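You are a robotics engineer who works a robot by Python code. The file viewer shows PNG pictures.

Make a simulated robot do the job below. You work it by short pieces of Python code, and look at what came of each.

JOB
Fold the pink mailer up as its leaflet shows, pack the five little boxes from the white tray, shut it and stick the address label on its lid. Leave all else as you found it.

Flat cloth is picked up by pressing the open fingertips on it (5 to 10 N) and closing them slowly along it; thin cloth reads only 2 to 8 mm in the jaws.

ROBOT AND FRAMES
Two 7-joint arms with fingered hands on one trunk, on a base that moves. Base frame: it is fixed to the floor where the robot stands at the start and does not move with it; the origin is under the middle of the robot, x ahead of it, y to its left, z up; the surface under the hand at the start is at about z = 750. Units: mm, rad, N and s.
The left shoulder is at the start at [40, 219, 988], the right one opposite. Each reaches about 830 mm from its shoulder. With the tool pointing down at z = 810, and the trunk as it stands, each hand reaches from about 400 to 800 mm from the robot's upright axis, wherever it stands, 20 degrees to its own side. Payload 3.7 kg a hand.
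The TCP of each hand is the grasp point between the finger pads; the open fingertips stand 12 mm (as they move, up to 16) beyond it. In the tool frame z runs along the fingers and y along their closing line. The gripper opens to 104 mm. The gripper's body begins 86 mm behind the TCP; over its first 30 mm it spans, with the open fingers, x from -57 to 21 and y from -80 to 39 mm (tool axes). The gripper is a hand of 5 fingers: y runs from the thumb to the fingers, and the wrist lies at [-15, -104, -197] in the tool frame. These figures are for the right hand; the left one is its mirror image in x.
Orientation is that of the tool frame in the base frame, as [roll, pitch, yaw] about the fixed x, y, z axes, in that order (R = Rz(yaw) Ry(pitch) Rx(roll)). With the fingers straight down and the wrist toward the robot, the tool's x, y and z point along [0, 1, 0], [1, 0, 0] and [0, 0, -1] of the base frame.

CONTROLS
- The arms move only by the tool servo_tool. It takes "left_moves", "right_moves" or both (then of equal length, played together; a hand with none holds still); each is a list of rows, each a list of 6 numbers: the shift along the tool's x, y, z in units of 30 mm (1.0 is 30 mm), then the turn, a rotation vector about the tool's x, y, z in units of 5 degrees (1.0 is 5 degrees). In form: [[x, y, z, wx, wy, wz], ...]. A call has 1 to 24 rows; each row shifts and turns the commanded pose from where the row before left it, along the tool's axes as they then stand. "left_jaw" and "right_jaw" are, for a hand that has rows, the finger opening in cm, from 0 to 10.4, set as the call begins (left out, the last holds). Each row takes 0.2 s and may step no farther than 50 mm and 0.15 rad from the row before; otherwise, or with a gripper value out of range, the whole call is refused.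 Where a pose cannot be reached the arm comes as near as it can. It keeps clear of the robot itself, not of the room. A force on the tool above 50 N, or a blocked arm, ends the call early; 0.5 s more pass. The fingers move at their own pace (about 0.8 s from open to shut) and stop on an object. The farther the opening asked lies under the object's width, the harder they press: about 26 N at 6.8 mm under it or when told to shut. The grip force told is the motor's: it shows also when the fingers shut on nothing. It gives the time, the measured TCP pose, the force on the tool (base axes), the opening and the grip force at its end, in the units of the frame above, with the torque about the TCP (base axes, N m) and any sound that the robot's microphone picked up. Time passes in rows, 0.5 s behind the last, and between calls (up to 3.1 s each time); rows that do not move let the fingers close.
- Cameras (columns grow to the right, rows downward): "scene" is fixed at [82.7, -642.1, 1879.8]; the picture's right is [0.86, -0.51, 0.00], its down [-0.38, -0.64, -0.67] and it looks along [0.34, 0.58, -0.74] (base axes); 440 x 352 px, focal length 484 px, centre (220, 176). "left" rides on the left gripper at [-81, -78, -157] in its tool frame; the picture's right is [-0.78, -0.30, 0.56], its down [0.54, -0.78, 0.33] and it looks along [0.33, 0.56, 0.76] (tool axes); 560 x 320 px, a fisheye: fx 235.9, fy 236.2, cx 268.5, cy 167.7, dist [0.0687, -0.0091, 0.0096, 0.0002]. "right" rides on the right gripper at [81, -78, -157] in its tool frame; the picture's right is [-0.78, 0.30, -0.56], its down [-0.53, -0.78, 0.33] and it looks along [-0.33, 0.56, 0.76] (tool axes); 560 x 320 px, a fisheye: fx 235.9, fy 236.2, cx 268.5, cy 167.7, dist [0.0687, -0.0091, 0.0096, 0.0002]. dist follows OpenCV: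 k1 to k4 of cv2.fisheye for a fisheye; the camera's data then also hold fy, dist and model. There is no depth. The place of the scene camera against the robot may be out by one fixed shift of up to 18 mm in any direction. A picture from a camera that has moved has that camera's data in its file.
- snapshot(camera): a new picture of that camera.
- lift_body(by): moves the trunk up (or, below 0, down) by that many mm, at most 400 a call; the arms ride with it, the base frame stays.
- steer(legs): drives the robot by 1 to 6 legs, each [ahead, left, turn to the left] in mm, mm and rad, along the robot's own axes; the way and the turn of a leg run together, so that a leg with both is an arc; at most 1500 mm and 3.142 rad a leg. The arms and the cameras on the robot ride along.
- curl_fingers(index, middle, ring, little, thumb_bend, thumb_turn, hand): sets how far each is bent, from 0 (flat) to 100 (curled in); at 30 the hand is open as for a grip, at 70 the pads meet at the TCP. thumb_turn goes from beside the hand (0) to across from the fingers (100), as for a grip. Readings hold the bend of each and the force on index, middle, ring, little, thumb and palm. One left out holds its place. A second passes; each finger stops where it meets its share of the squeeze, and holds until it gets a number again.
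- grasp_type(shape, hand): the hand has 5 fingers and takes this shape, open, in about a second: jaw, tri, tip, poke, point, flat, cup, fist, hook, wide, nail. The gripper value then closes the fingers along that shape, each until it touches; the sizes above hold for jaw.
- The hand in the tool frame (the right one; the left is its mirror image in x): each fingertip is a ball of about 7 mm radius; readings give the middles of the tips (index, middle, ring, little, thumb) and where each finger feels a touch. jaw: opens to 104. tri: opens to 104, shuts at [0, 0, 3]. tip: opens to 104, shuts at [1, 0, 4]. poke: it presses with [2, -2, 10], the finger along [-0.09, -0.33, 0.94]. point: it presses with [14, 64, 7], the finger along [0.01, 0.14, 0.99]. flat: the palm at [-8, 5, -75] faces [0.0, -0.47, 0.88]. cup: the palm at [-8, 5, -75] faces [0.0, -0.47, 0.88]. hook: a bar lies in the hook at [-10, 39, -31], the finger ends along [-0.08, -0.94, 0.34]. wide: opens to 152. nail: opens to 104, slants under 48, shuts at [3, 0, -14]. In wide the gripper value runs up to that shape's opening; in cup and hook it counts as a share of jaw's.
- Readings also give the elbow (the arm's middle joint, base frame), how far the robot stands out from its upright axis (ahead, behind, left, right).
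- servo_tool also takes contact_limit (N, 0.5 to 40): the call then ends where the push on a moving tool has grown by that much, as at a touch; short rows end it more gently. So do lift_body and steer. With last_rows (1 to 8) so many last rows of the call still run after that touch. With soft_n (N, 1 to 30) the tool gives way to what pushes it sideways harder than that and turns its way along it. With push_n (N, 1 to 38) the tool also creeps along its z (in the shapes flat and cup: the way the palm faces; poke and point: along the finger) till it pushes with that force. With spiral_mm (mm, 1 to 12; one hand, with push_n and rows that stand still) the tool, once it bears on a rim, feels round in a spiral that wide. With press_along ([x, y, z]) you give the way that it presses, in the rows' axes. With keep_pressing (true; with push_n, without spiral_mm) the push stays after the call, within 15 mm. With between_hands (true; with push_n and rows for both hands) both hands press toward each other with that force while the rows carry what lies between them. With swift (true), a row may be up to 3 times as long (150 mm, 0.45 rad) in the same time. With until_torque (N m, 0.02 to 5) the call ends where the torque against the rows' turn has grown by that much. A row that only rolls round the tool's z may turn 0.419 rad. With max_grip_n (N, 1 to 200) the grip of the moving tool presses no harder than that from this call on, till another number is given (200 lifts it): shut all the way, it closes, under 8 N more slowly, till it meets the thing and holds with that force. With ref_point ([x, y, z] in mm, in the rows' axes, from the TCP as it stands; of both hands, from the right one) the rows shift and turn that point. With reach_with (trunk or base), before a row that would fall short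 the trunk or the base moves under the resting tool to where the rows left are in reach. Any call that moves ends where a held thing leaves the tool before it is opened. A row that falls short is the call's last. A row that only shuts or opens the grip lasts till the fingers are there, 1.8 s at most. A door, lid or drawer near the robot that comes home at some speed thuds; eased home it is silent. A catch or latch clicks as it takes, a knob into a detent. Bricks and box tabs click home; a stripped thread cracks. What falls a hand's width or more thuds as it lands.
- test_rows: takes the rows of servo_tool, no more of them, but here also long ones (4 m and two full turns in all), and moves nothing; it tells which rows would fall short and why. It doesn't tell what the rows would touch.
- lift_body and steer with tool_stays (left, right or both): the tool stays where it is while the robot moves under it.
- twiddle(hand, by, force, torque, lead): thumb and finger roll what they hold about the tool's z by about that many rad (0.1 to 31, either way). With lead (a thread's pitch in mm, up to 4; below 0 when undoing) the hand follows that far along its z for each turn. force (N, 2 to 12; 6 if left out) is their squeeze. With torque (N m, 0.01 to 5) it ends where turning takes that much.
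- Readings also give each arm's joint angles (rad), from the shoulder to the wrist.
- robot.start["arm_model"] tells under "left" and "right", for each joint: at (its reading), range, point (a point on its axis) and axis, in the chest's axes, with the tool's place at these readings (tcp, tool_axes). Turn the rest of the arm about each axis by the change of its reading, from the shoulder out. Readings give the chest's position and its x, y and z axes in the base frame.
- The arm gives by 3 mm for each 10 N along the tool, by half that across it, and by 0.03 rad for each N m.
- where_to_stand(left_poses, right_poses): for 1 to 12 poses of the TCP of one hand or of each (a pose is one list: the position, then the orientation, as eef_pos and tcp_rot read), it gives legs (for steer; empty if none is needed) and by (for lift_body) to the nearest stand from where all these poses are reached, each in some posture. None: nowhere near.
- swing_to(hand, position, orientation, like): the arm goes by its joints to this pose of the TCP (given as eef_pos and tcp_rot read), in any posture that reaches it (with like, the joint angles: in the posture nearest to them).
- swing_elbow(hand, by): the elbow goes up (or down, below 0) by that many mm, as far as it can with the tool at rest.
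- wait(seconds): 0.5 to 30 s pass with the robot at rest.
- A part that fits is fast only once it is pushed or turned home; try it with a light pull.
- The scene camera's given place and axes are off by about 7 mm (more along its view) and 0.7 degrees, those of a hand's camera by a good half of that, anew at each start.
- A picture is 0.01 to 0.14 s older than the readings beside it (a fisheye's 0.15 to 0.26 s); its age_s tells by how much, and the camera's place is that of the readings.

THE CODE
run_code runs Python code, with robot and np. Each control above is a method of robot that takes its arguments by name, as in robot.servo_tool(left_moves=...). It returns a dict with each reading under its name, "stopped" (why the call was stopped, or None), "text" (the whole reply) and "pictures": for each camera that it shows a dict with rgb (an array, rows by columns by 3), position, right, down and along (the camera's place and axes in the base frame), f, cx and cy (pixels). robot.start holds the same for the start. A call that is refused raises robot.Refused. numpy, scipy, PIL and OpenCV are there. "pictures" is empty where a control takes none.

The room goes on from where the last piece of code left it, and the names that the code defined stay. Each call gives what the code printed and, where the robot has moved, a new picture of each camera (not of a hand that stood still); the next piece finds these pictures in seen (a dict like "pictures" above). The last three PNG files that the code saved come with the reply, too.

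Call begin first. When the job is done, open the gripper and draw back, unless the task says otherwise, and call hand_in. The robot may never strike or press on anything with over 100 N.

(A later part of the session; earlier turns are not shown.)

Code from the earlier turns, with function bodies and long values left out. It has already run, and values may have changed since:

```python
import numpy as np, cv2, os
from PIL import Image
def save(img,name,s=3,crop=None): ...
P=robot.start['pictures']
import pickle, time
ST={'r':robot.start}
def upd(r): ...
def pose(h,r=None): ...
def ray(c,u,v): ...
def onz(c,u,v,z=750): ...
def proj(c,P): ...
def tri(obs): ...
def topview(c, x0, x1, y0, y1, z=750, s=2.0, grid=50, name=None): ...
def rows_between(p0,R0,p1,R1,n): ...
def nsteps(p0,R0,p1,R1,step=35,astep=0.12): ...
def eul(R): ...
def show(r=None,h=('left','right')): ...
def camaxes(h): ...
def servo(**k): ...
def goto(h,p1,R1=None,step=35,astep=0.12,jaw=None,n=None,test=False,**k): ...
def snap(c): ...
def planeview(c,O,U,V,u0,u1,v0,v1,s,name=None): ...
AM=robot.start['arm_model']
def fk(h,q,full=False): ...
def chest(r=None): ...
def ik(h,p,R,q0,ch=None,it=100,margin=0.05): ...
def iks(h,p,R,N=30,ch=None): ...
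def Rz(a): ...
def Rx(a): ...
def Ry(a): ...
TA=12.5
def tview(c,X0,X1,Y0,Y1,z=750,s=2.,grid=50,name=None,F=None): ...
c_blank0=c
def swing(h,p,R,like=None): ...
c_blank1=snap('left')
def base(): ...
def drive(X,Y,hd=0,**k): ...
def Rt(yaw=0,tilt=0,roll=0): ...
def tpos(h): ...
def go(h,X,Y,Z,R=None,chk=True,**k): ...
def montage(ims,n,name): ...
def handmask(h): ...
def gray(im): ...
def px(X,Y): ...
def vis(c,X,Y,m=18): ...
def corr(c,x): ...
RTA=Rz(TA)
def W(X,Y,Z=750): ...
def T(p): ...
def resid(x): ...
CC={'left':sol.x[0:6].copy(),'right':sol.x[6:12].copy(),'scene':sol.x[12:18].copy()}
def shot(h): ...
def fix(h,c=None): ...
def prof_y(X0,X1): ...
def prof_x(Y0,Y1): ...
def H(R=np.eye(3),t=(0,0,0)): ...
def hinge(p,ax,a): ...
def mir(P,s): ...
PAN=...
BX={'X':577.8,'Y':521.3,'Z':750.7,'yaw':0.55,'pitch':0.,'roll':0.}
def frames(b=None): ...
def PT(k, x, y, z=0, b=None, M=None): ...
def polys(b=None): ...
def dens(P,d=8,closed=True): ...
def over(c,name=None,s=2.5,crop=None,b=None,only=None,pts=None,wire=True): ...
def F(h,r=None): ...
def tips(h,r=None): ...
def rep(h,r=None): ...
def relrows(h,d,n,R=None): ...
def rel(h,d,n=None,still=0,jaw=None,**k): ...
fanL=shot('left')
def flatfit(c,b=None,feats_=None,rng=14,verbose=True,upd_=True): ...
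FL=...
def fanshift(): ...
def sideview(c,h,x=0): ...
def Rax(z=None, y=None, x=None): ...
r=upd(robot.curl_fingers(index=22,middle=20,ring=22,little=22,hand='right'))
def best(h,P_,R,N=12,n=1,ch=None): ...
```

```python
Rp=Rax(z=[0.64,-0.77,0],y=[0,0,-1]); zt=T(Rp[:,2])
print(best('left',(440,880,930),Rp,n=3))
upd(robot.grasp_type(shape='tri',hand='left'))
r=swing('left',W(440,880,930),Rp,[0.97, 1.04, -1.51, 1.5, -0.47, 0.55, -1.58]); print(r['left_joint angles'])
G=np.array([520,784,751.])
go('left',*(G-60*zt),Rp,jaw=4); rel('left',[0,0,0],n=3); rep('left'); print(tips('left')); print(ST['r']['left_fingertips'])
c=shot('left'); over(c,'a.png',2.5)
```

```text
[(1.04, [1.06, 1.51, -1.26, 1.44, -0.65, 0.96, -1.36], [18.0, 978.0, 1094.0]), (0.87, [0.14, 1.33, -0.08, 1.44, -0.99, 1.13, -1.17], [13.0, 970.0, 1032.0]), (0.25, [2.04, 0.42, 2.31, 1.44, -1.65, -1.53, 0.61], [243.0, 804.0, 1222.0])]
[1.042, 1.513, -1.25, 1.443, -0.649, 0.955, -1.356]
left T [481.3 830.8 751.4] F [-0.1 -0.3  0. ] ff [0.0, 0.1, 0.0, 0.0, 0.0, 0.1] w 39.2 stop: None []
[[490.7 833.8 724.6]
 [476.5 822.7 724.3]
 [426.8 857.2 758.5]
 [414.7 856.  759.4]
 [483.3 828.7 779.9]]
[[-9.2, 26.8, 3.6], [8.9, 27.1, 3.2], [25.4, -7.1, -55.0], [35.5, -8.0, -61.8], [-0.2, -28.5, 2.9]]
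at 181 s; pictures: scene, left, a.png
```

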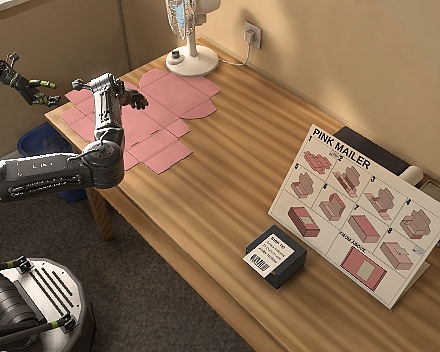

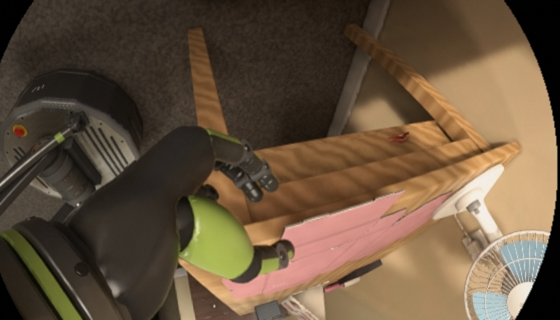

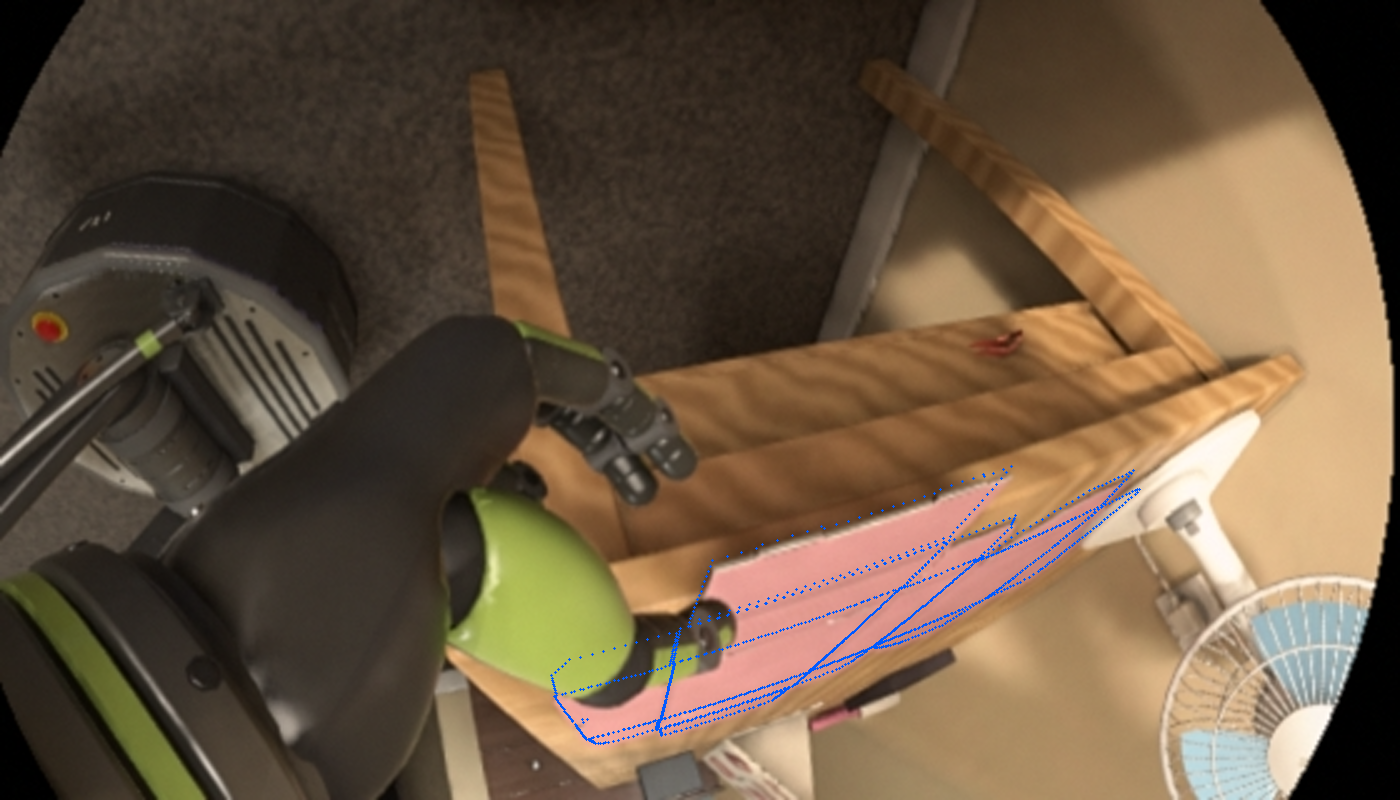

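```python
G=np.array([524,782,751.5])
go('left',*G,Rp,step=10,contact_limit=4); rep('left')
rel('left',[0,0,0],n=3,jaw=1.5)
rel('left',[0,0,0],n=5,jaw=0); rep('left'); print(tips('left'),ST['r']['left_finger_force'])
c=shot('left'); over(c,'a.png',2.5)
rel('left',[-14,6,0],n=7); rep('left')
BX['X']-=7
flatfit(shot('right'),feats_=FL); fanshift()
```

```text
left T [523.4 782.5 750.4] F [-0.4 -0.  -0.1] ff [0.1, 0.0, 0.0, 0.0, 0.0, 0.0] w 39.2 stop: None []
left T [523.8 783.8 750.1] F [-0.1 -0.2  0.4] ff [12.4, 10.7, 0.0, 0.0, 24.0, 0.1] w 1.1 stop: None []
[[530.3 783.6 744.1]
 [517.3 774.8 744. ]
 [462.8 818.1 756.3]
 [450.2 815.2 756. ]
 [524.6 781.7 756.5]] 26.5
left T [511.  788.  749.6] F [ 0.2 -1.3  0.3] ff [15.5, 9.1, 0.0, 0.0, 25.5, 0.1] w 0.1 stop: None []
fit n 12 XY [572.5 528.8] yaw 2.41 res 5.2
fan shift px -0.01 -0.00 (1px~4mm) q 1.00
at 195 s; pictures: scene, left, a.png
```

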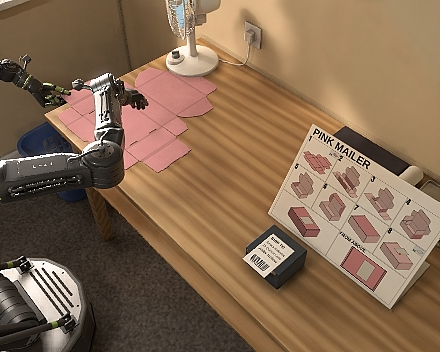

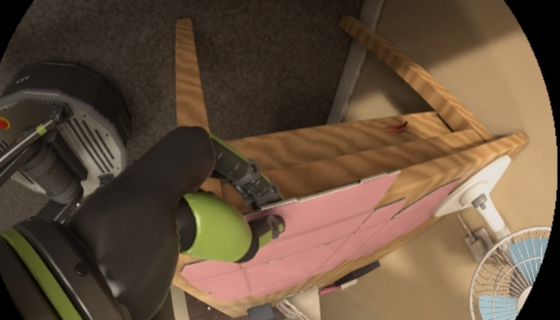

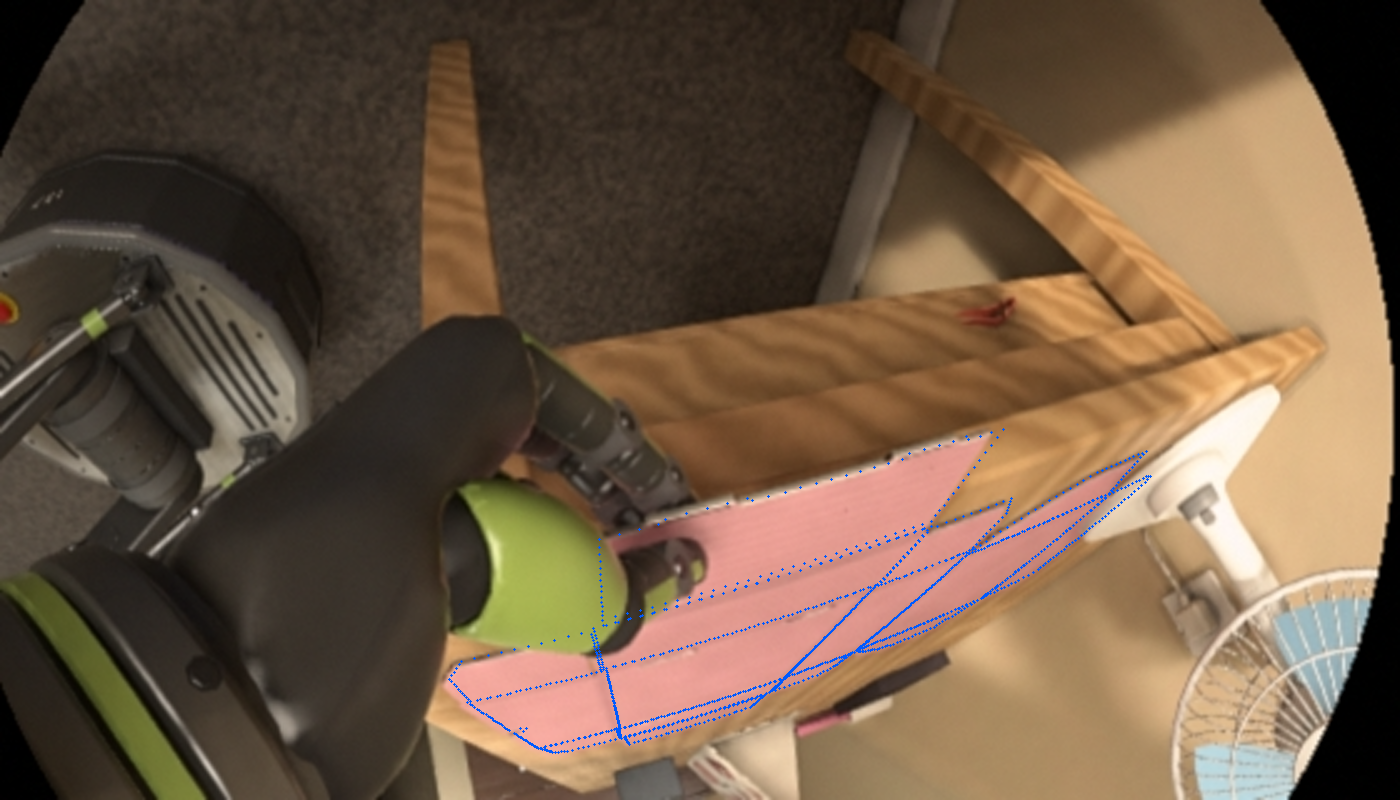

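```python
flatfit(shot('right'),feats_=FL)
for i in range(4):
    d=np.array([-21,24,0.])
    rel('left',d,n=8,contact_limit=8); rep('left')
    BX['X']+=d[0]; BX['Y']+=d[1]
    c=shot('right'); flatfit(c,feats_=FL,verbose=False); flatfit(c,feats_=FL,rng=6); fanshift()
    if ST['r']['stopped']: break
over(c,'a.png',2.5)
```

```text
fit n 11 XY [572.  528.8] yaw 2.62 res 0.7
left T [489.6 812.  751.9] F [-0.1  0.3 -0.2] ff [14.1, 9.6, 0.0, 0.1, 23.2, 0.0] w 0.1 stop: None []
fit n 12 XY [549.2 553.9] yaw 1.74 res 6.0
fan shift px -0.01 -0.00 (1px~4mm) q 1.00
left T [468.1 835.  751.4] F [ 1.1  1.  -0.5] ff [14.0, 8.9, 0.0, 0.0, 22.8, 0.1] w 0.1 stop: None []
fit n 15 XY [527.6 575.6] yaw 2.56 res 5.0
fan shift px -0.01 -0.00 (1px~4mm) q 1.00
left T [448.6 859.2 750.6] F [-0.  -0.2 -0.1] ff [12.3, 11.1, 0.0, 0.1, 23.3, 0.0] w 0.1 stop: None []
fit n 13 XY [511.4 600.4] yaw 3.29 res 0.9
fan shift px -0.01 -0.00 (1px~4mm) q 1.00
left T [426.  883.3 751.1] F [ 0.6 -0.  -0.4] ff [11.8, 9.4, 0.0, 0.0, 21.4, 0.1] w 0.1 stop: None []
fit n 11 XY [492.5 625.3] yaw 3.92 res 0.6
fan shift px -0.01 -0.00 (1px~4mm) q 1.00
at 216 s; pictures: scene, left, a.png
```

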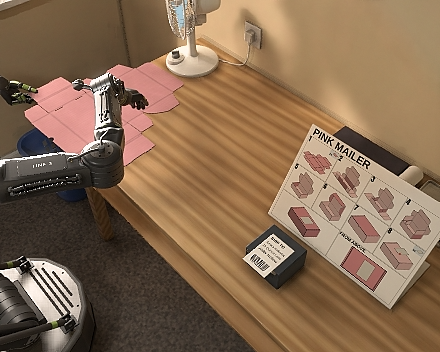

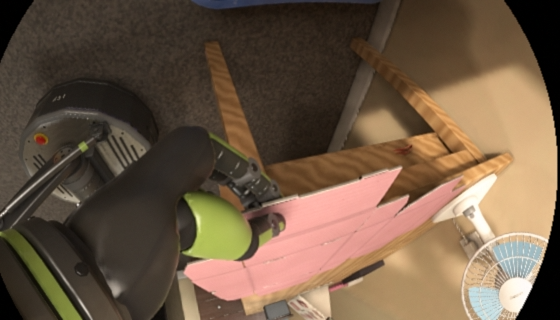

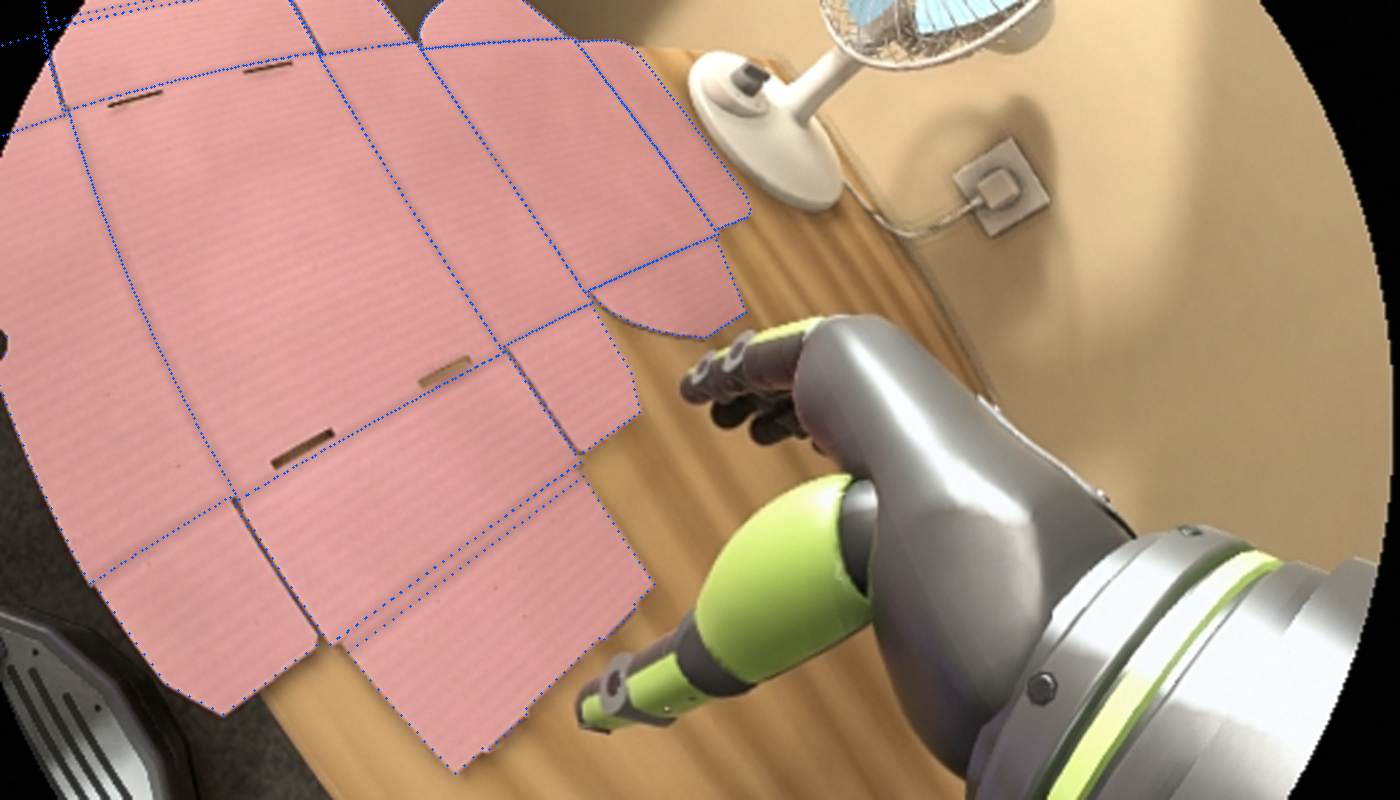

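```python
def chf(X,Y,hd=0,z=1108): return (W(X,Y,z),Rz(TA+hd))
def pathik(h,poses,ch=None,q0=None,N=8):
    # best over start postures of the smallest joint margin along the path
    rg=np.array(AM[h]['range']); bestv=(-1,None,None)
    starts=[np.array(q0)] if q0 is not None else [q for m,q,el in iks(h,W(*poses[0][0]),poses[0][1],N=N,ch=ch)[:3]]
    for q in starts:
        ms=[];qs=[]
        for P_,R in poses:
            q,e=ik(h,W(*P_),R,q,ch=ch,it=40,margin=0.0)
            ms.append(np.min(np.minimum(q-rg[:,0],rg[:,1]-q)) if e<5e-3 else -e); qs.append(q)
        if min(ms)>bestv[0]: bestv=(round(float(min(ms)),2),np.round(qs[0],2).tolist(),np.round(qs[-1],2).tolist())
    return bestv
def PR(k,Rl,b=None):  # orientation given in the panel's flat frame -> base frame
    return RTA@frames(b)[k][:3,:3]@Rl
def Rl(**k): return RTA.T@Rax(**k)
t0=time.time()
for yawB in (4,20):
  for base_ in [(-60,600,0),(20,700,-15),(60,600,0)]:
    for zz in ([0.0,-1,0],[0.4,-0.9,0]):
        b=dict(BX,X=475,Y=657,yaw=yawB); ps=[]
        for a in (0,30,60,90,115):
            b['B']=a; ps.append((PT('lid',195,115,0,b),PR('lid',Rl(z=zz,y=[0,0,-1]),b)))
        print(yawB,base_,zz,pathik('left',ps,chf(*base_)))
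print(time.time()-t0)
```

```text
4 (-60, 600, 0) [0.0, -1, 0] (-1, None, None)
4 (-60, 600, 0) [0.4, -0.9, 0] (-1, None, None)
4 (20, 700, -15) [0.0, -1, 0] (0.64, [0.82, 0.64, -0.79, 0.74, 1.96, -1.2, 1.52], [-0.17, 0.24, 0.22, 1.74, 2.15, -0.83, -0.53])
4 (20, 700, -15) [0.4, -0.9, 0] (-0.5, [0.43, 0.1, 0.43, 1.29, -2.35, 1.42, -1.26], [0.4, -0.34, 1.15, 1.35, -1.56, 1.81, -3.0])
4 (60, 600, 0) [0.0, -1, 0] (-1, None, None)
4 (60, 600, 0) [0.4, -0.9, 0] (0.33, [0.96, 0.78, -1.38, 1.11, 2.32, -0.67, 1.73], [0.1, 0.27, 0.03, 1.23, 2.53, -1.32, -0.58])
20 (-60, 600, 0) [0.0, -1, 0] (-1, None, None)
20 (-60, 600, 0) [0.4, -0.9, 0] (-0.68, [1.09, 0.66, -1.56, 0.85, -0.59, 0.54, -1.4], [0.52, -0.22, 1.01, 1.02, -1.56, 1.62, -3.0])
20 (20, 700, -15) [0.0, -1, 0] (0.45, [0.43, 0.93, -0.65, 1.32, 1.93, -0.82, 1.87], [-0.43, 0.41, -0.02, 1.97, -0.16, 0.37, 1.75])
20 (20, 700, -15) [0.4, -0.9, 0] (0.61, [1.02, 1.14, -1.71, 1.65, 0.14, -0.09, -1.98], [0.08, 0.85, -0.91, 1.61, -2.25, -1.14, -1.94])
20 (60, 600, 0) [0.0, -1, 0] (0.56, [0.67, 0.79, -0.81, 1.09, 1.99, -1.05, 1.67], [-0.3, 0.16, 0.24, 1.87, 2.11, -0.82, -0.54])
20 (60, 600, 0) [0.4, -0.9, 0] (0.62, [1.02, 1.03, -1.65, 1.5, -0.78, 0.22, -1.21], [0.43, 0.93, -1.34, 1.52, -2.24, -1.28, -1.76])
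3.236189126968384
at 216 s; pictures: none, as the robot has not moved
```

```python
p,e=tri([(corr(c_blank0,CC['left']),500/2.5,145/2.5),(corr(c_blank1,CC['left']),238,89),(corr(P['left'],CC['left']),262/2.5,410/2.5),(fanL,245,17)]); print('hub',T(p),e)
def rigid_rows(h,Mfun,n):
    # Mfun(s): 4x4 table-frame motion for s in 0..1, applied to the tool as it stands
    p,R=pose(h); p0=T(p); R0=RTA.T@R; rows=[]; pk,Rk=p0,R0
    for i in range(1,n+1):
        M=Mfun(i/n); p1=M[:3,:3]@p0+M[:3,3]; R1=M[:3,:3]@R0
        rows+=rows_between(pk,Rk,p1,R1,1); pk,Rk=p1,R1
    return rows
def slide(h,X,Y,yaw,n=20,dz=0,**k):
    c0=np.array([BX['X'],BX['Y'],0]); d=np.array([X,Y,dz])-c0; da=yaw-BX['yaw']
    f=lambda s:H(Rz(da*s),c0+d*s-Rz(da*s)@c0)
    r=servo(**{h+'_moves':rigid_rows(h,f,n)},**k); BX.update(X=X,Y=Y,yaw=yaw); rep(h); return r
slide('left',478,625,10,n=14,contact_limit=8)
c=shot('right'); flatfit(c,feats_=FL,verbose=False,rng=20); flatfit(c,feats_=FL,rng=6)
over(c,'a.png',2); print(ST['r']['left_joint angles'])
```

```text
hub [ 917.2  674.2 1015. ] [0.821391066690279, 0.5397180671283698, 0.24858974380802928, 1.0554912168872184]
left T [385.1 874.7 752. ] F [0.1 0.2 0.1] ff [12.9, 10.4, 0.0, 0.0, 23.3, 0.0] w 0.1 stop: None []
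fit n 11 XY [476.1 624.7] yaw 8.98 res 0.6
[0.595, 1.431, -1.351, 1.414, -0.112, 0.614, -2.007]
at 223 s; pictures: scene, left, a.png
```

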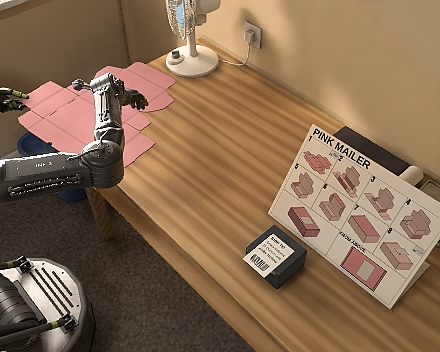

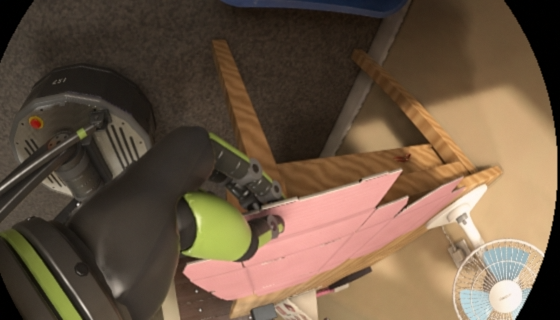

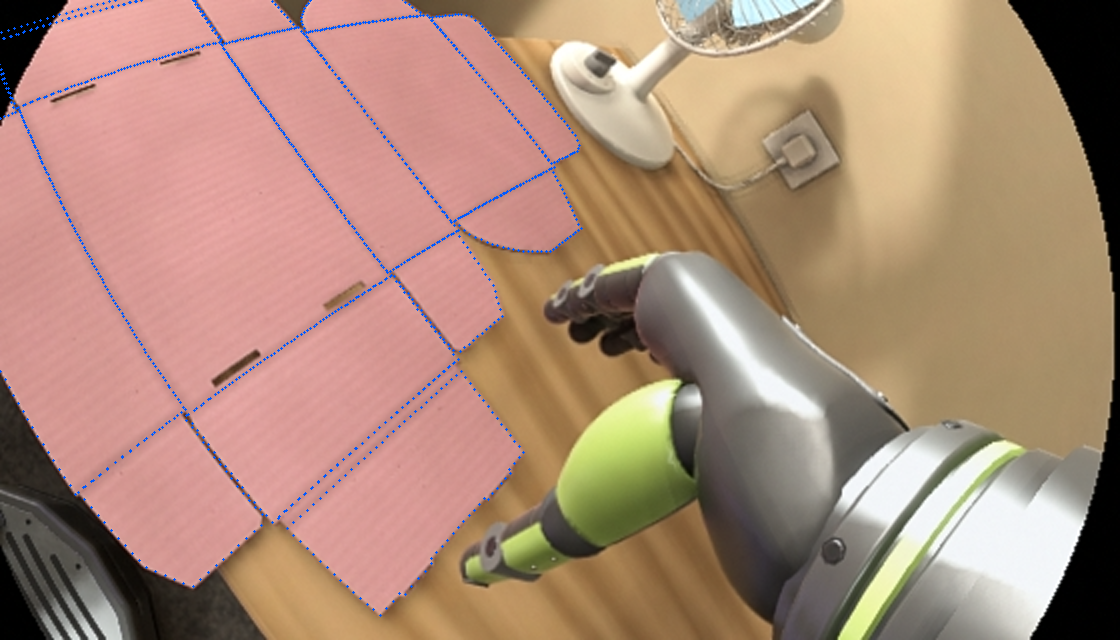

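```python
slide('left',472,622,20,n=20,contact_limit=8)
c=shot('right'); flatfit(c,feats_=FL,verbose=False,rng=20); flatfit(c,feats_=FL,rng=6)
tview(c,250,950,250,950,s=1.3,name='a.png',z=751.4); print(ST['r']['left_joint angles'])
for yaw in (45,60,80):
    print(yaw,[best('right',PT('base',10,-30,12),Rt(yaw,0),N=8,ch=chf(*b_)) for b_ in [(-62,440,0),(-60,600,0),(60,600,0)]])
```

```text
left T [334.  849.3 750.7] F [0.2 1.  0.5] ff [11.8, 10.8, 0.0, 0.0, 22.6, 0.1] w 0.1 stop: None []
fit n 10 XY [463.4 617.1] yaw 17.77 res 0.6
[0.394, 1.58, -1.347, 1.772, 0.639, 0.326, -2.655]
45 [[(0.35, [1.21, -0.05, -1.5, 1.05, 0.96, -0.86, 0.43], [273.0, 255.0, 997.0])], [(0.81, [1.37, 0.42, -1.76, 1.46, 1.12, -0.68, 0.47], [271.0, 268.0, 1045.0])], [(0.56, [0.73, 0.49, -1.09, 1.96, 0.63, -1.23, 0.42], [300.0, 246.0, 900.0])]]
60 [[(0.31, [1.45, -0.09, -1.94, 0.95, 1.68, -0.56, -0.0], [288.0, 266.0, 1062.0])], [(0.47, [0.68, 0.07, -0.49, 1.36, 0.71, -1.37, -0.52], [193.0, 366.0, 873.0])], [(0.31, [0.27, -0.09, -0.31, 1.89, 0.41, -1.66, -0.58], [203.0, 415.0, 810.0])]]
80 [[(0.17, [1.04, -0.23, -0.86, 0.7, -2.09, 1.13, 2.35], [247.0, 305.0, 965.0])], [(0.57, [0.86, 0.16, -0.71, 1.16, -2.04, 1.34, 2.31], [228.0, 340.0, 914.0])], [(0.45, [0.49, 0.19, -0.55, 1.75, -2.28, 1.55, 2.5], [261.0, 331.0, 839.0])]]
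at 230 s; pictures: scene, left, a.png
```

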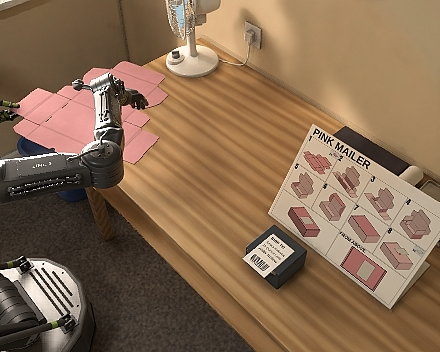

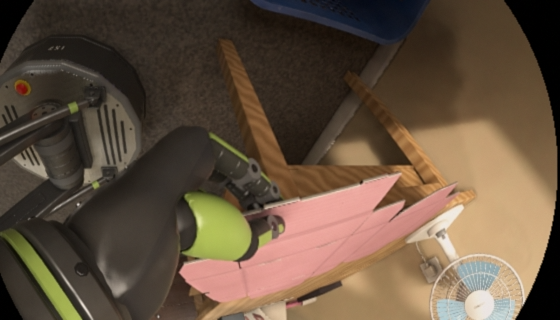

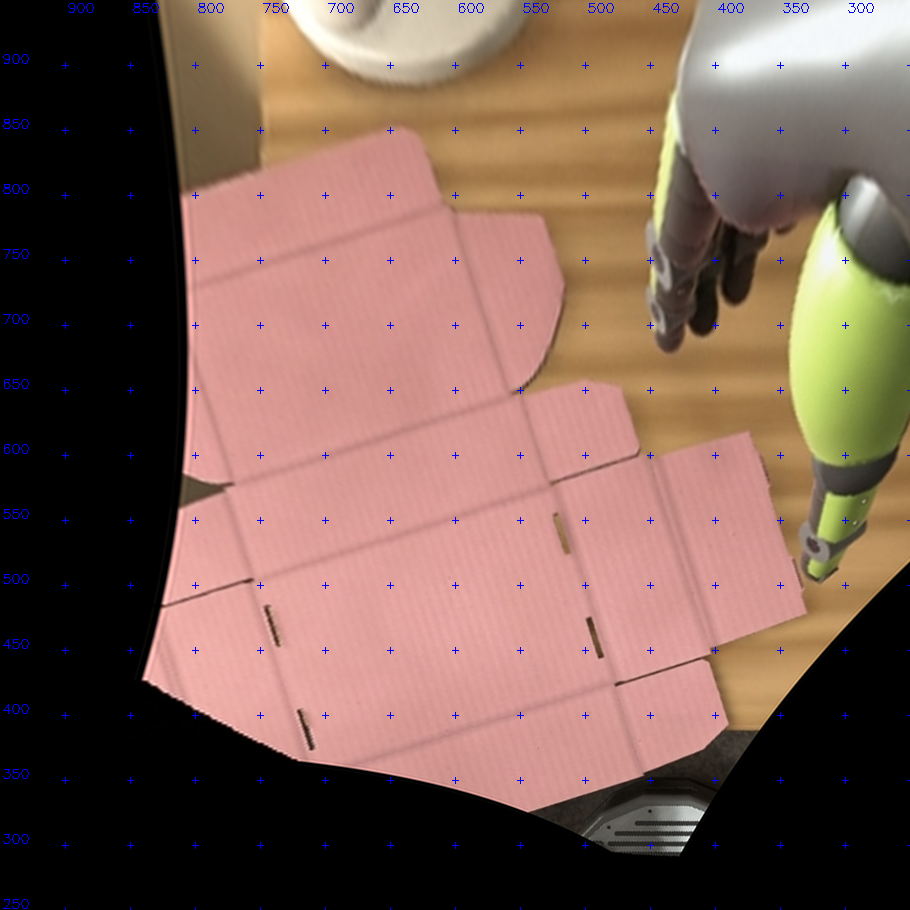

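```python
rel('left',[0,0,0],n=4,jaw=4)
p,R=pose('left'); rel('left',-70*T(R[:,2]),n=5)
c=shot('right'); flatfit(c,feats_=FL,rng=8)
rel('left',[0,0,120])
for base_ in [(-150,600,0),(-150,520,0),(-100,520,0)]:
    for zz in ([1,0,0],[0.85,-0.5,0],[0.6,-0.8,0]):
        b=dict(BX); ps=[]; R=PR('base',Rl(z=zz,y=[0,0,-1]))
        for a in (0,60,120):
            b['F']=a; ps.append((PT('F',-134,50,-8,b)-T(R@[0,58,4]),R))
        print(base_,zz,pathik('left',ps,chf(*base_),q0=ST['r']['left_joint angles']))
    print('R',pathik('right',[(PT('base',20,-30,12),Rt(60,0))],chf(*base_),q0=ST['r']['right_joint angles']))
over(c,'a.png',2)
```

```text
fit n 10 XY [463.6 617. ] yaw 17.76 res 0.9
(-150, 600, 0) [1, 0, 0] (0.18, [1.24, 0.07, -1.95, 1.78, 0.39, -1.81, -0.97], [1.39, 0.17, -1.85, 1.73, 0.48, -1.68, -1.14])
(-150, 600, 0) [0.85, -0.5, 0] (0.39, [1.15, 0.44, -1.89, 2.06, 0.04, -1.4, -1.41], [1.31, 0.53, -1.78, 2.0, 0.26, -1.24, -1.55])
(-150, 600, 0) [0.6, -0.8, 0] (0.37, [0.83, 0.72, -1.49, 2.09, 0.11, -0.9, -2.07], [1.06, 0.75, -1.45, 1.99, 0.45, -0.81, -2.22])
R (0.49, [1.27, 0.09, -1.43, 0.61, 1.72, -0.86, -0.71], [1.27, 0.09, -1.43, 0.61, 1.72, -0.86, -0.71])
(-150, 520, 0) [1, 0, 0] (0.26, [1.32, 0.29, -2.05, 1.98, 0.36, -1.75, -0.91], [1.48, 0.4, -1.96, 1.91, 0.47, -1.58, -1.09])
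(-150, 520, 0) [0.85, -0.5, 0] (0.28, [1.18, 0.71, -1.94, 2.17, -0.04, -1.26, -1.42], [1.37, 0.78, -1.86, 2.09, 0.23, -1.07, -1.56])
(-150, 520, 0) [0.6, -0.8, 0] (0.33, [0.74, 0.97, -1.38, 2.14, 0.18, -0.7, -2.17], [1.03, 0.98, -1.42, 2.01, 0.59, -0.63, -2.39])
R (-0.01, [1.3, -0.27, -1.36, 0.13, 1.74, -0.86, -0.87], [1.3, -0.27, -1.36, 0.13, 1.74, -0.86, -0.87])
(-100, 520, 0) [1, 0, 0] (0.09, [1.25, 0.28, -2.05, 2.1, 0.3, -1.91, -0.86], [1.42, 0.41, -1.94, 2.08, 0.43, -1.74, -1.04])
(-100, 520, 0) [0.85, -0.5, 0] (0.13, [1.33, 0.61, -2.24, 2.3, -0.09, -1.43, -1.17], [1.57, 0.74, -2.16, 2.26, 0.15, -1.17, -1.3])
(-100, 520, 0) [0.6, -0.8, 0] (0.17, [0.85, 1.03, -1.63, 2.28, -0.06, -0.77, -1.92], [1.14, 1.07, -1.63, 2.19, 0.37, -0.65, -2.12])
R (0.47, [1.28, 0.07, -1.54, 0.88, 1.53, -0.77, -0.31], [1.28, 0.07, -1.54, 0.88, 1.53, -0.77, -0.31])
at 238 s; pictures: scene, left, a.png
```

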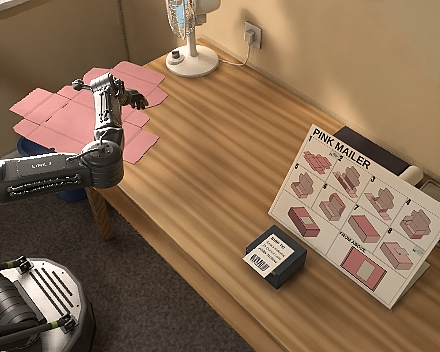

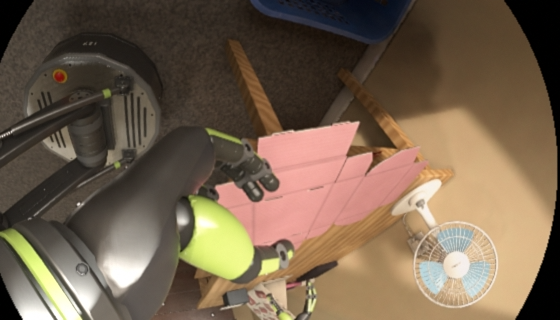

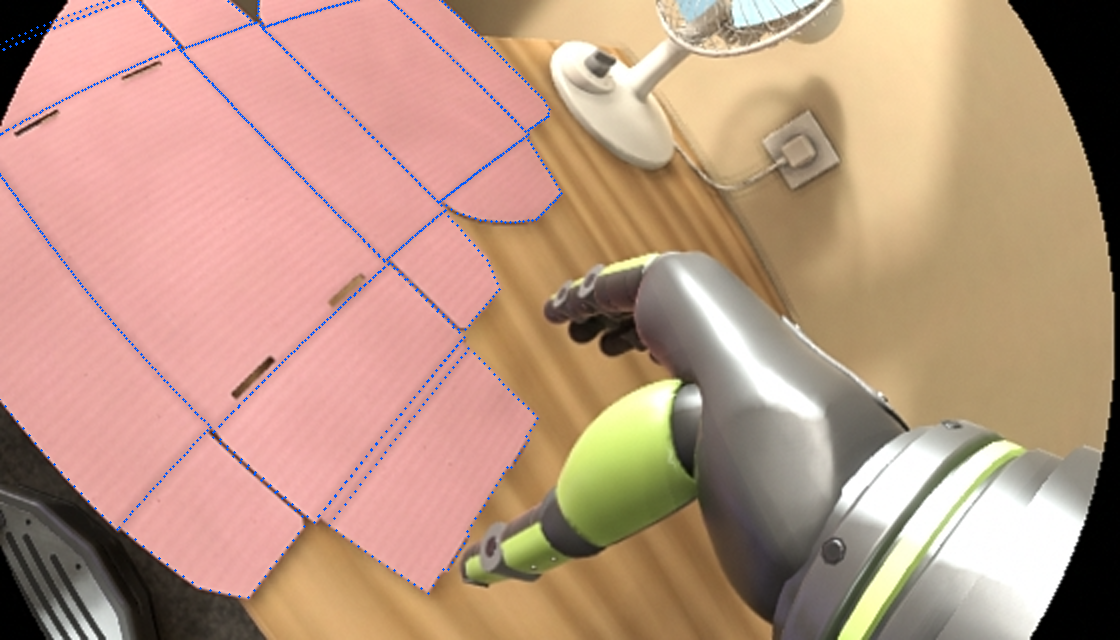

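```python
from scipy.optimize import brentq
def chain(p0,tip,L,sgn,k=0.6):
    # planar 3-link chain from p0 to tip, bulging to +y (sgn=1) or -y
    d=np.linalg.norm(tip-p0)
    def end(q): 
        a=np.array([0,q,q*(1+k)]); return np.array([(L*np.cos(a)).sum(),(L*np.sin(a)).sum()])
    if d>=L.sum(): q=0; L=L*d/L.sum()
    elif d<=np.linalg.norm(end(2.0)): q=2.0
    else: q=brentq(lambda q:np.linalg.norm(end(q))-d,0,2.0)
    e=end(q); a=np.array([0,q,q*(1+k)])-np.arctan2(e[1],e[0])
    u=(tip-p0)/d; v=np.cross([1.,0,0],u)*sgn; v/=np.linalg.norm(v)
    pts=[p0]
    for l,an in zip(L,a): pts.append(pts[-1]+l*(np.cos(an)*u+np.sin(an)*v))
    pts[-1]=tip; return pts
def handsph(h,ft=None):
    ft=np.array(ST['r'][h+'_fingertips'] if ft is None else ft,float).copy()
    if h=='left': ft[:,0]*=-1
    S_=[]
    def seg(n,a,b,r0,r1):
        m=max(2,int(np.linalg.norm(b-a)/6)+1)
        for s in np.linspace(0,1,m): S_.append((n,a+(b-a)*s,r0+(r1-r0)*s))
    M_=np.array([(8,28,-76),(-11,31,-78),(-29,27,-79),(-46,20,-84.)]); sc_=[1,1.04,1,0.84]
    for i,n in enumerate(('index','middle','ring','little')):
        p=chain(M_[i],ft[i],np.array([43,26,18.])*sc_[i],1)
        seg(n+'1',p[0],p[1],11,9); seg(n+'2',p[1],p[2],9,8); seg(n+'3',p[2],p[3],8,7)
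        seg('palm',M_[i],np.array([-15+(M_[i][0]+15)*.7,-48,-107]),12,16)
    p=chain(np.array([6,-25,-86.]),ft[4],np.array([45,33,19.]),-1)
    seg('thumb1',p[0],p[1],17,12); seg('thumb2',p[1],p[2],10,9); seg('thumb3',p[2],p[3],9,7)
    seg('wrist',np.array([-15,-72,-132.]),np.array([-15,-86,-152.]),31,33); seg('wrist',np.array([-15,-100,-175.]),np.array([-15,-112,-205.]),42,50)
    seg('cam',np.array([81,-82,-165.]),np.array([81,-82,-165.]),27,27); seg('cam',np.array([20,-90,-158.]),np.array([70,-85,-165.]),10,10)
    N_=np.array([s[0] for s in S_]); C=np.array([s[1] for s in S_]); r=np.array([s[2] for s in S_])
    if h=='left': C[:,0]*=-1
    return N_,C,r
from matplotlib.path import Path
def dist_poly(C,k,M):
    L=(C-M[:3,3])@M[:3,:3]; poly=np.array(PAN[k][3],float)
    inside=Path(poly).contains_points(L[:,:2]); a=poly; b=np.roll(poly,-1,0); ab=b-a
    t=np.clip(((L[:,None,:2]-a)*ab).sum(2)/(ab**2).sum(1),0,1); d2=np.linalg.norm(L[:,None,:2]-(a+t[...,None]*ab),axis=2).min(1)
    d2[inside]=0; return np.hypot(d2,L[:,2])-0.75
def dist_box(C,lo,hi):
    d=np.maximum(np.array(lo)-C,C-np.array(hi)); return np.linalg.norm(np.maximum(d,0),axis=1)+np.minimum(d.max(1),0)
def sphw(h,P_=None,R=None,ft=None):
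    if P_ is None: p,R=pose(h); P_=T(p)
    N_,C,r=handsph(h,ft); return N_,C@(RTA.T@R).T+np.array(P_),r
OBST={'table':((385,-740,722),(1130,754,750))}
def clear(h,P_=None,R=None,ft=None,b=None,lim=10,other=True,skip=()):
    N_,C,r=sphw(h,P_,R,ft); out=[]
    for k,M in frames(b).items():
        if k in skip: continue
        d=dist_poly(C,k,M)-r; i=d.argmin()
        if d[i]<lim: out.append((k,str(N_[i]),round(float(d[i]))))
    for k,(lo,hi) in OBST.items():
        d=dist_box(C,lo,hi)-r; i=d.argmin()
        if d[i]<lim: out.append((k,str(N_[i]),round(float(d[i]))))
    if other:
        o='left' if h=='right' else 'right'
        N2,C2,r2=sphw(o) if other is True else sphw(o,*other)
        D=np.linalg.norm(C[:,None]-C2,axis=2)-r[:,None]-r2; i,j=np.unravel_index(D.argmin(),D.shape)
        if D[i,j]<lim+20: out.append(('hand:'+str(N2[j]),str(N_[i]),round(float(D[i,j]))))
    return out
def ftjaw(h,w,shape='jaw'):
    s=w/104.; a=np.array([[6,59,3],[-11,59,4],[-28,60,0],[-43,57,-19],[0,-60,2.]]); b=np.array([[6,7,4],[-11,7,4],[-27,8,0],[-42,10,-12],[0,-8,3.]])
    f=b+(a-b)*s
    if shape in('tri','tip'): f[2]=[-25,-7,-55]; f[3]=[-36,-8,-62]; f[0,0]=9; f[1,0]=-9
    if shape=='tip': f[1]=[-9,-3,-47]; f[0,0]=1
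    if h=='left': f[:,0]*=-1
    return f
drive(-150,620)
go('right',*PT('base',20,-30,110),Rt(55,0),jaw=10.4)
c=shot('right'); flatfit(c,feats_=FL,rng=14); over(c,'a.png',2)
print(clear('right',PT('base',20,-30,13),Rt(55,0)), ST['r']['right_joint angles'])
```

```text
Traceback (most recent call last):
  File "code37", line 35, in <module>
    from matplotlib.path import Path
ModuleNotFoundError: No module named 'matplotlib'
at 238 s; pictures: none, as the robot has not moved
```

```python
def inpoly(Q,poly):
    a=poly; b=np.roll(poly,-1,0); x=Q[:,0:1]; y=Q[:,1:2]
    cond=((a[:,1]>y)!=(b[:,1]>y))&(x<(b[:,0]-a[:,0])*(y-a[:,1])/(b[:,1]-a[:,1]+1e-12)+a[:,0])
    return cond.sum(1)%2==1
def dist_poly(C,k,M):
    L=(C-M[:3,3])@M[:3,:3]; poly=np.array(PAN[k][3],float)
    inside=inpoly(L[:,:2],poly); a=poly; b=np.roll(poly,-1,0); ab=b-a
    t=np.clip(((L[:,None,:2]-a)*ab).sum(2)/(ab**2).sum(1),0,1); d2=np.linalg.norm(L[:,None,:2]-(a+t[...,None]*ab),axis=2).min(1)
    d2[inside]=0; return np.hypot(d2,L[:,2])-0.75
def dist_box(C,lo,hi):
    d=np.maximum(np.array(lo)-C,C-np.array(hi)); return np.linalg.norm(np.maximum(d,0),axis=1)+np.minimum(d.max(1),0)
def sphw(h,P_=None,R=None,ft=None):
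    if P_ is None: p,R=pose(h); P_=T(p)
    N_,C,r=handsph(h,ft); return N_,C@(RTA.T@R).T+np.array(P_),r
OBST={'table':((385,-740,722),(1130,754,750))}
def clear(h,P_=None,R=None,ft=None,b=None,lim=10,other=True,skip=()):
    N_,C,r=sphw(h,P_,R,ft); out=[]
    for k,M in frames(b).items():
        if k in skip: continue
        d=dist_poly(C,k,M)-r; i=d.argmin()
        if d[i]<lim: out.append((k,str(N_[i]),round(float(d[i]))))
    for k,(lo,hi) in OBST.items():
        if k in skip: continue
        d=dist_box(C,lo,hi)-r; i=d.argmin()
        if d[i]<lim: out.append((k,str(N_[i]),round(float(d[i]))))
    if other:
        o='left' if h=='right' else 'right'
        N2,C2,r2=sphw(o) if other is True else sphw(o,*other)
        D=np.linalg.norm(C[:,None]-C2,axis=2)-r[:,None]-r2; i,j=np.unravel_index(D.argmin(),D.shape)
        if D[i,j]<lim+20: out.append(('hand:'+str(N2[j]),str(N_[i]),round(float(D[i,j]))))
    return out
def ftjaw(h,w,shape='jaw'):
    s=w/104.; a=np.array([[6,59,3],[-11,59,4],[-28,60,0],[-43,57,-19],[0,-60,2.]]); b=np.array([[6,7,4],[-11,7,4],[-27,8,0],[-42,10,-12],[0,-8,3.]])
    f=b+(a-b)*s
    if shape in('tri','tip'): f[2]=[-25,-7,-55]; f[3]=[-36,-8,-62]; f[0,0]=9; f[1,0]=-9
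    if shape=='tip': f[1]=[-9,-3,-47]; f[0,0]=1
    if h=='left': f[:,0]*=-1
    return f
def drawhand(c,h,im,s):
    N_,C,r=sphw(h)
    for p_,rr in zip(C,r):
        u,v=(proj(c,RTA@p_)+.5)*s; cv2.circle(im,(int(u),int(v)),int(rr*c['f']*s/np.linalg.norm(RTA@p_-c['position'])),(255,255,0),1)
drive(-150,620)
go('right',*PT('base',20,-30,110),Rt(55,0),jaw=10.4)
c=shot('right'); flatfit(c,feats_=FL,rng=14); over(c,'a.png',2)
print(clear('right',PT('base',20,-30,13),Rt(55,0)), ST['r']['right_joint angles'])
c=shot('left'); im=over(c,None,2); drawhand(c,'left',im,2); Image.fromarray(im).save('b.png')
```

```text
base [-148.4  615.9    0.2] None
fit n 8 XY [463.3 618.1] yaw 17.84 res 1.8
[('base', 'middle3', 1), ('B', 'middle3', 3), ('table', 'middle3', 2)] [1.4, 0.26, -1.384, 0.925, 1.587, -0.974, -0.382]
at 246 s; pictures: scene, right, left, a.png, b.png
```

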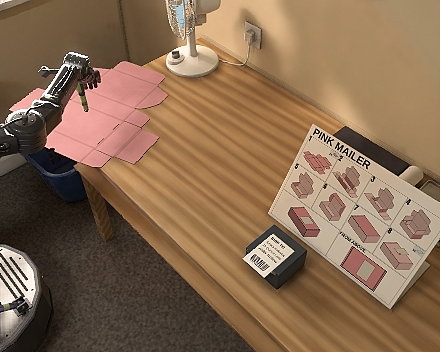

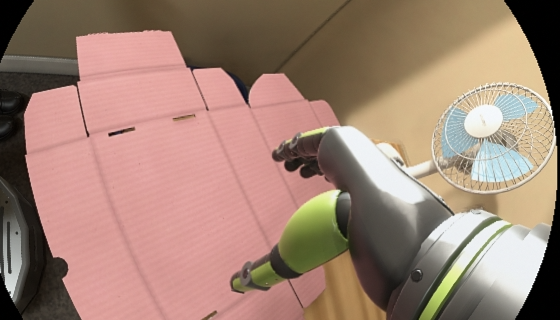

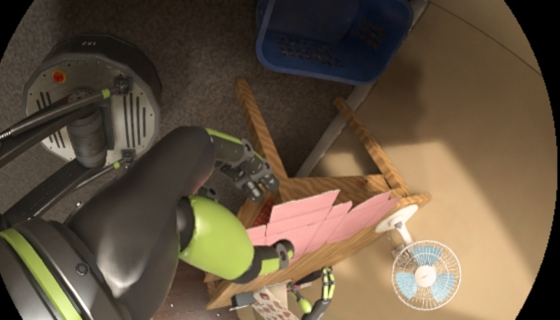

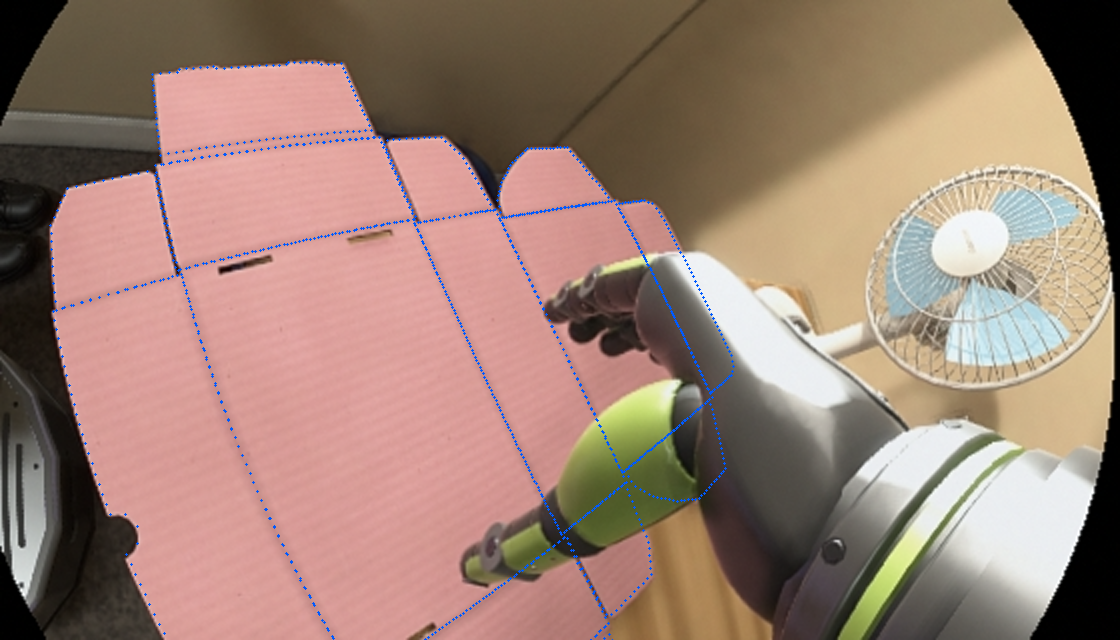

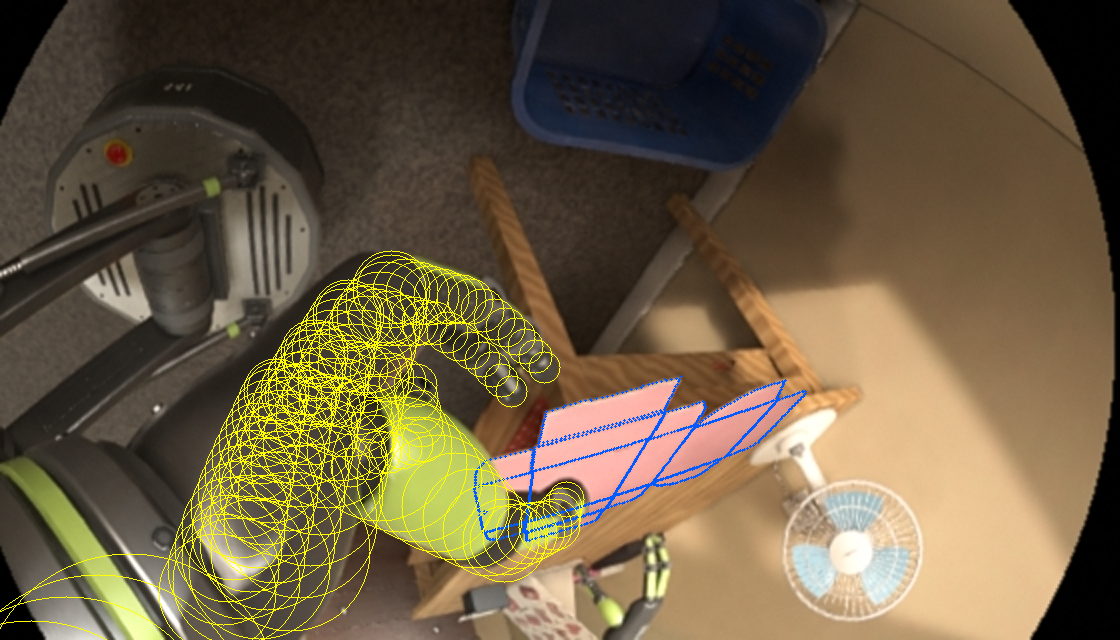

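```python
def press(h,N=14,maxd=25):
    p,R=pose(h)
    r=rel(h,[0,0,-maxd],n=max(3,int(maxd/2.5)),contact_limit=2.5)
    r=servo(**{h+'_moves':[[0]*6]*6},push_n=N,keep_pressing=True); rep(h); return r
go('right',*PT('base',20,-35,26),Rt(55,0))
press('right',14)
RF=PR('base',Rl(z=[0.8,-0.6,0],y=[0,0,-1]))
ftL=ftjaw('left',70,'tri'); tipL=ftL[1]
def tcp_for(pt,R,tip): return np.array(pt)-T(R@np.array(tip,float))
for a in (0,20,45,70,90,120):
    b=dict(BX,F=a); P_=tcp_for(PT('F',-134,60,-8,b),RF,tipL)
    print(a,P_,clear('left',P_,RF,ftL,b,lim=15))
```

```text
right T [492.8 590.6 762.6] F [-2.4 -2.1 11.3] ff [0.0, 13.3, 0.1, 0.1, 1.4, 0.0] w 92.9 stop: None []
0 [316.5 644.  784.7] [('F', 'index3', 0), ('eFL', 'index1', 12)]
20 [317.1 644.1 803.9] [('F', 'index3', -3)]
45 [326.4 647.2 825.8] [('F', 'index3', -7)]
70 [343.7 652.7 841.5] [('F', 'index3', -6)]
90 [361.1 658.3 847.5] [('F', 'index3', -6)]
120 [388.2 667.  844.2] [('F', 'index3', -7)]
at 253 s; pictures: scene, right, left
```

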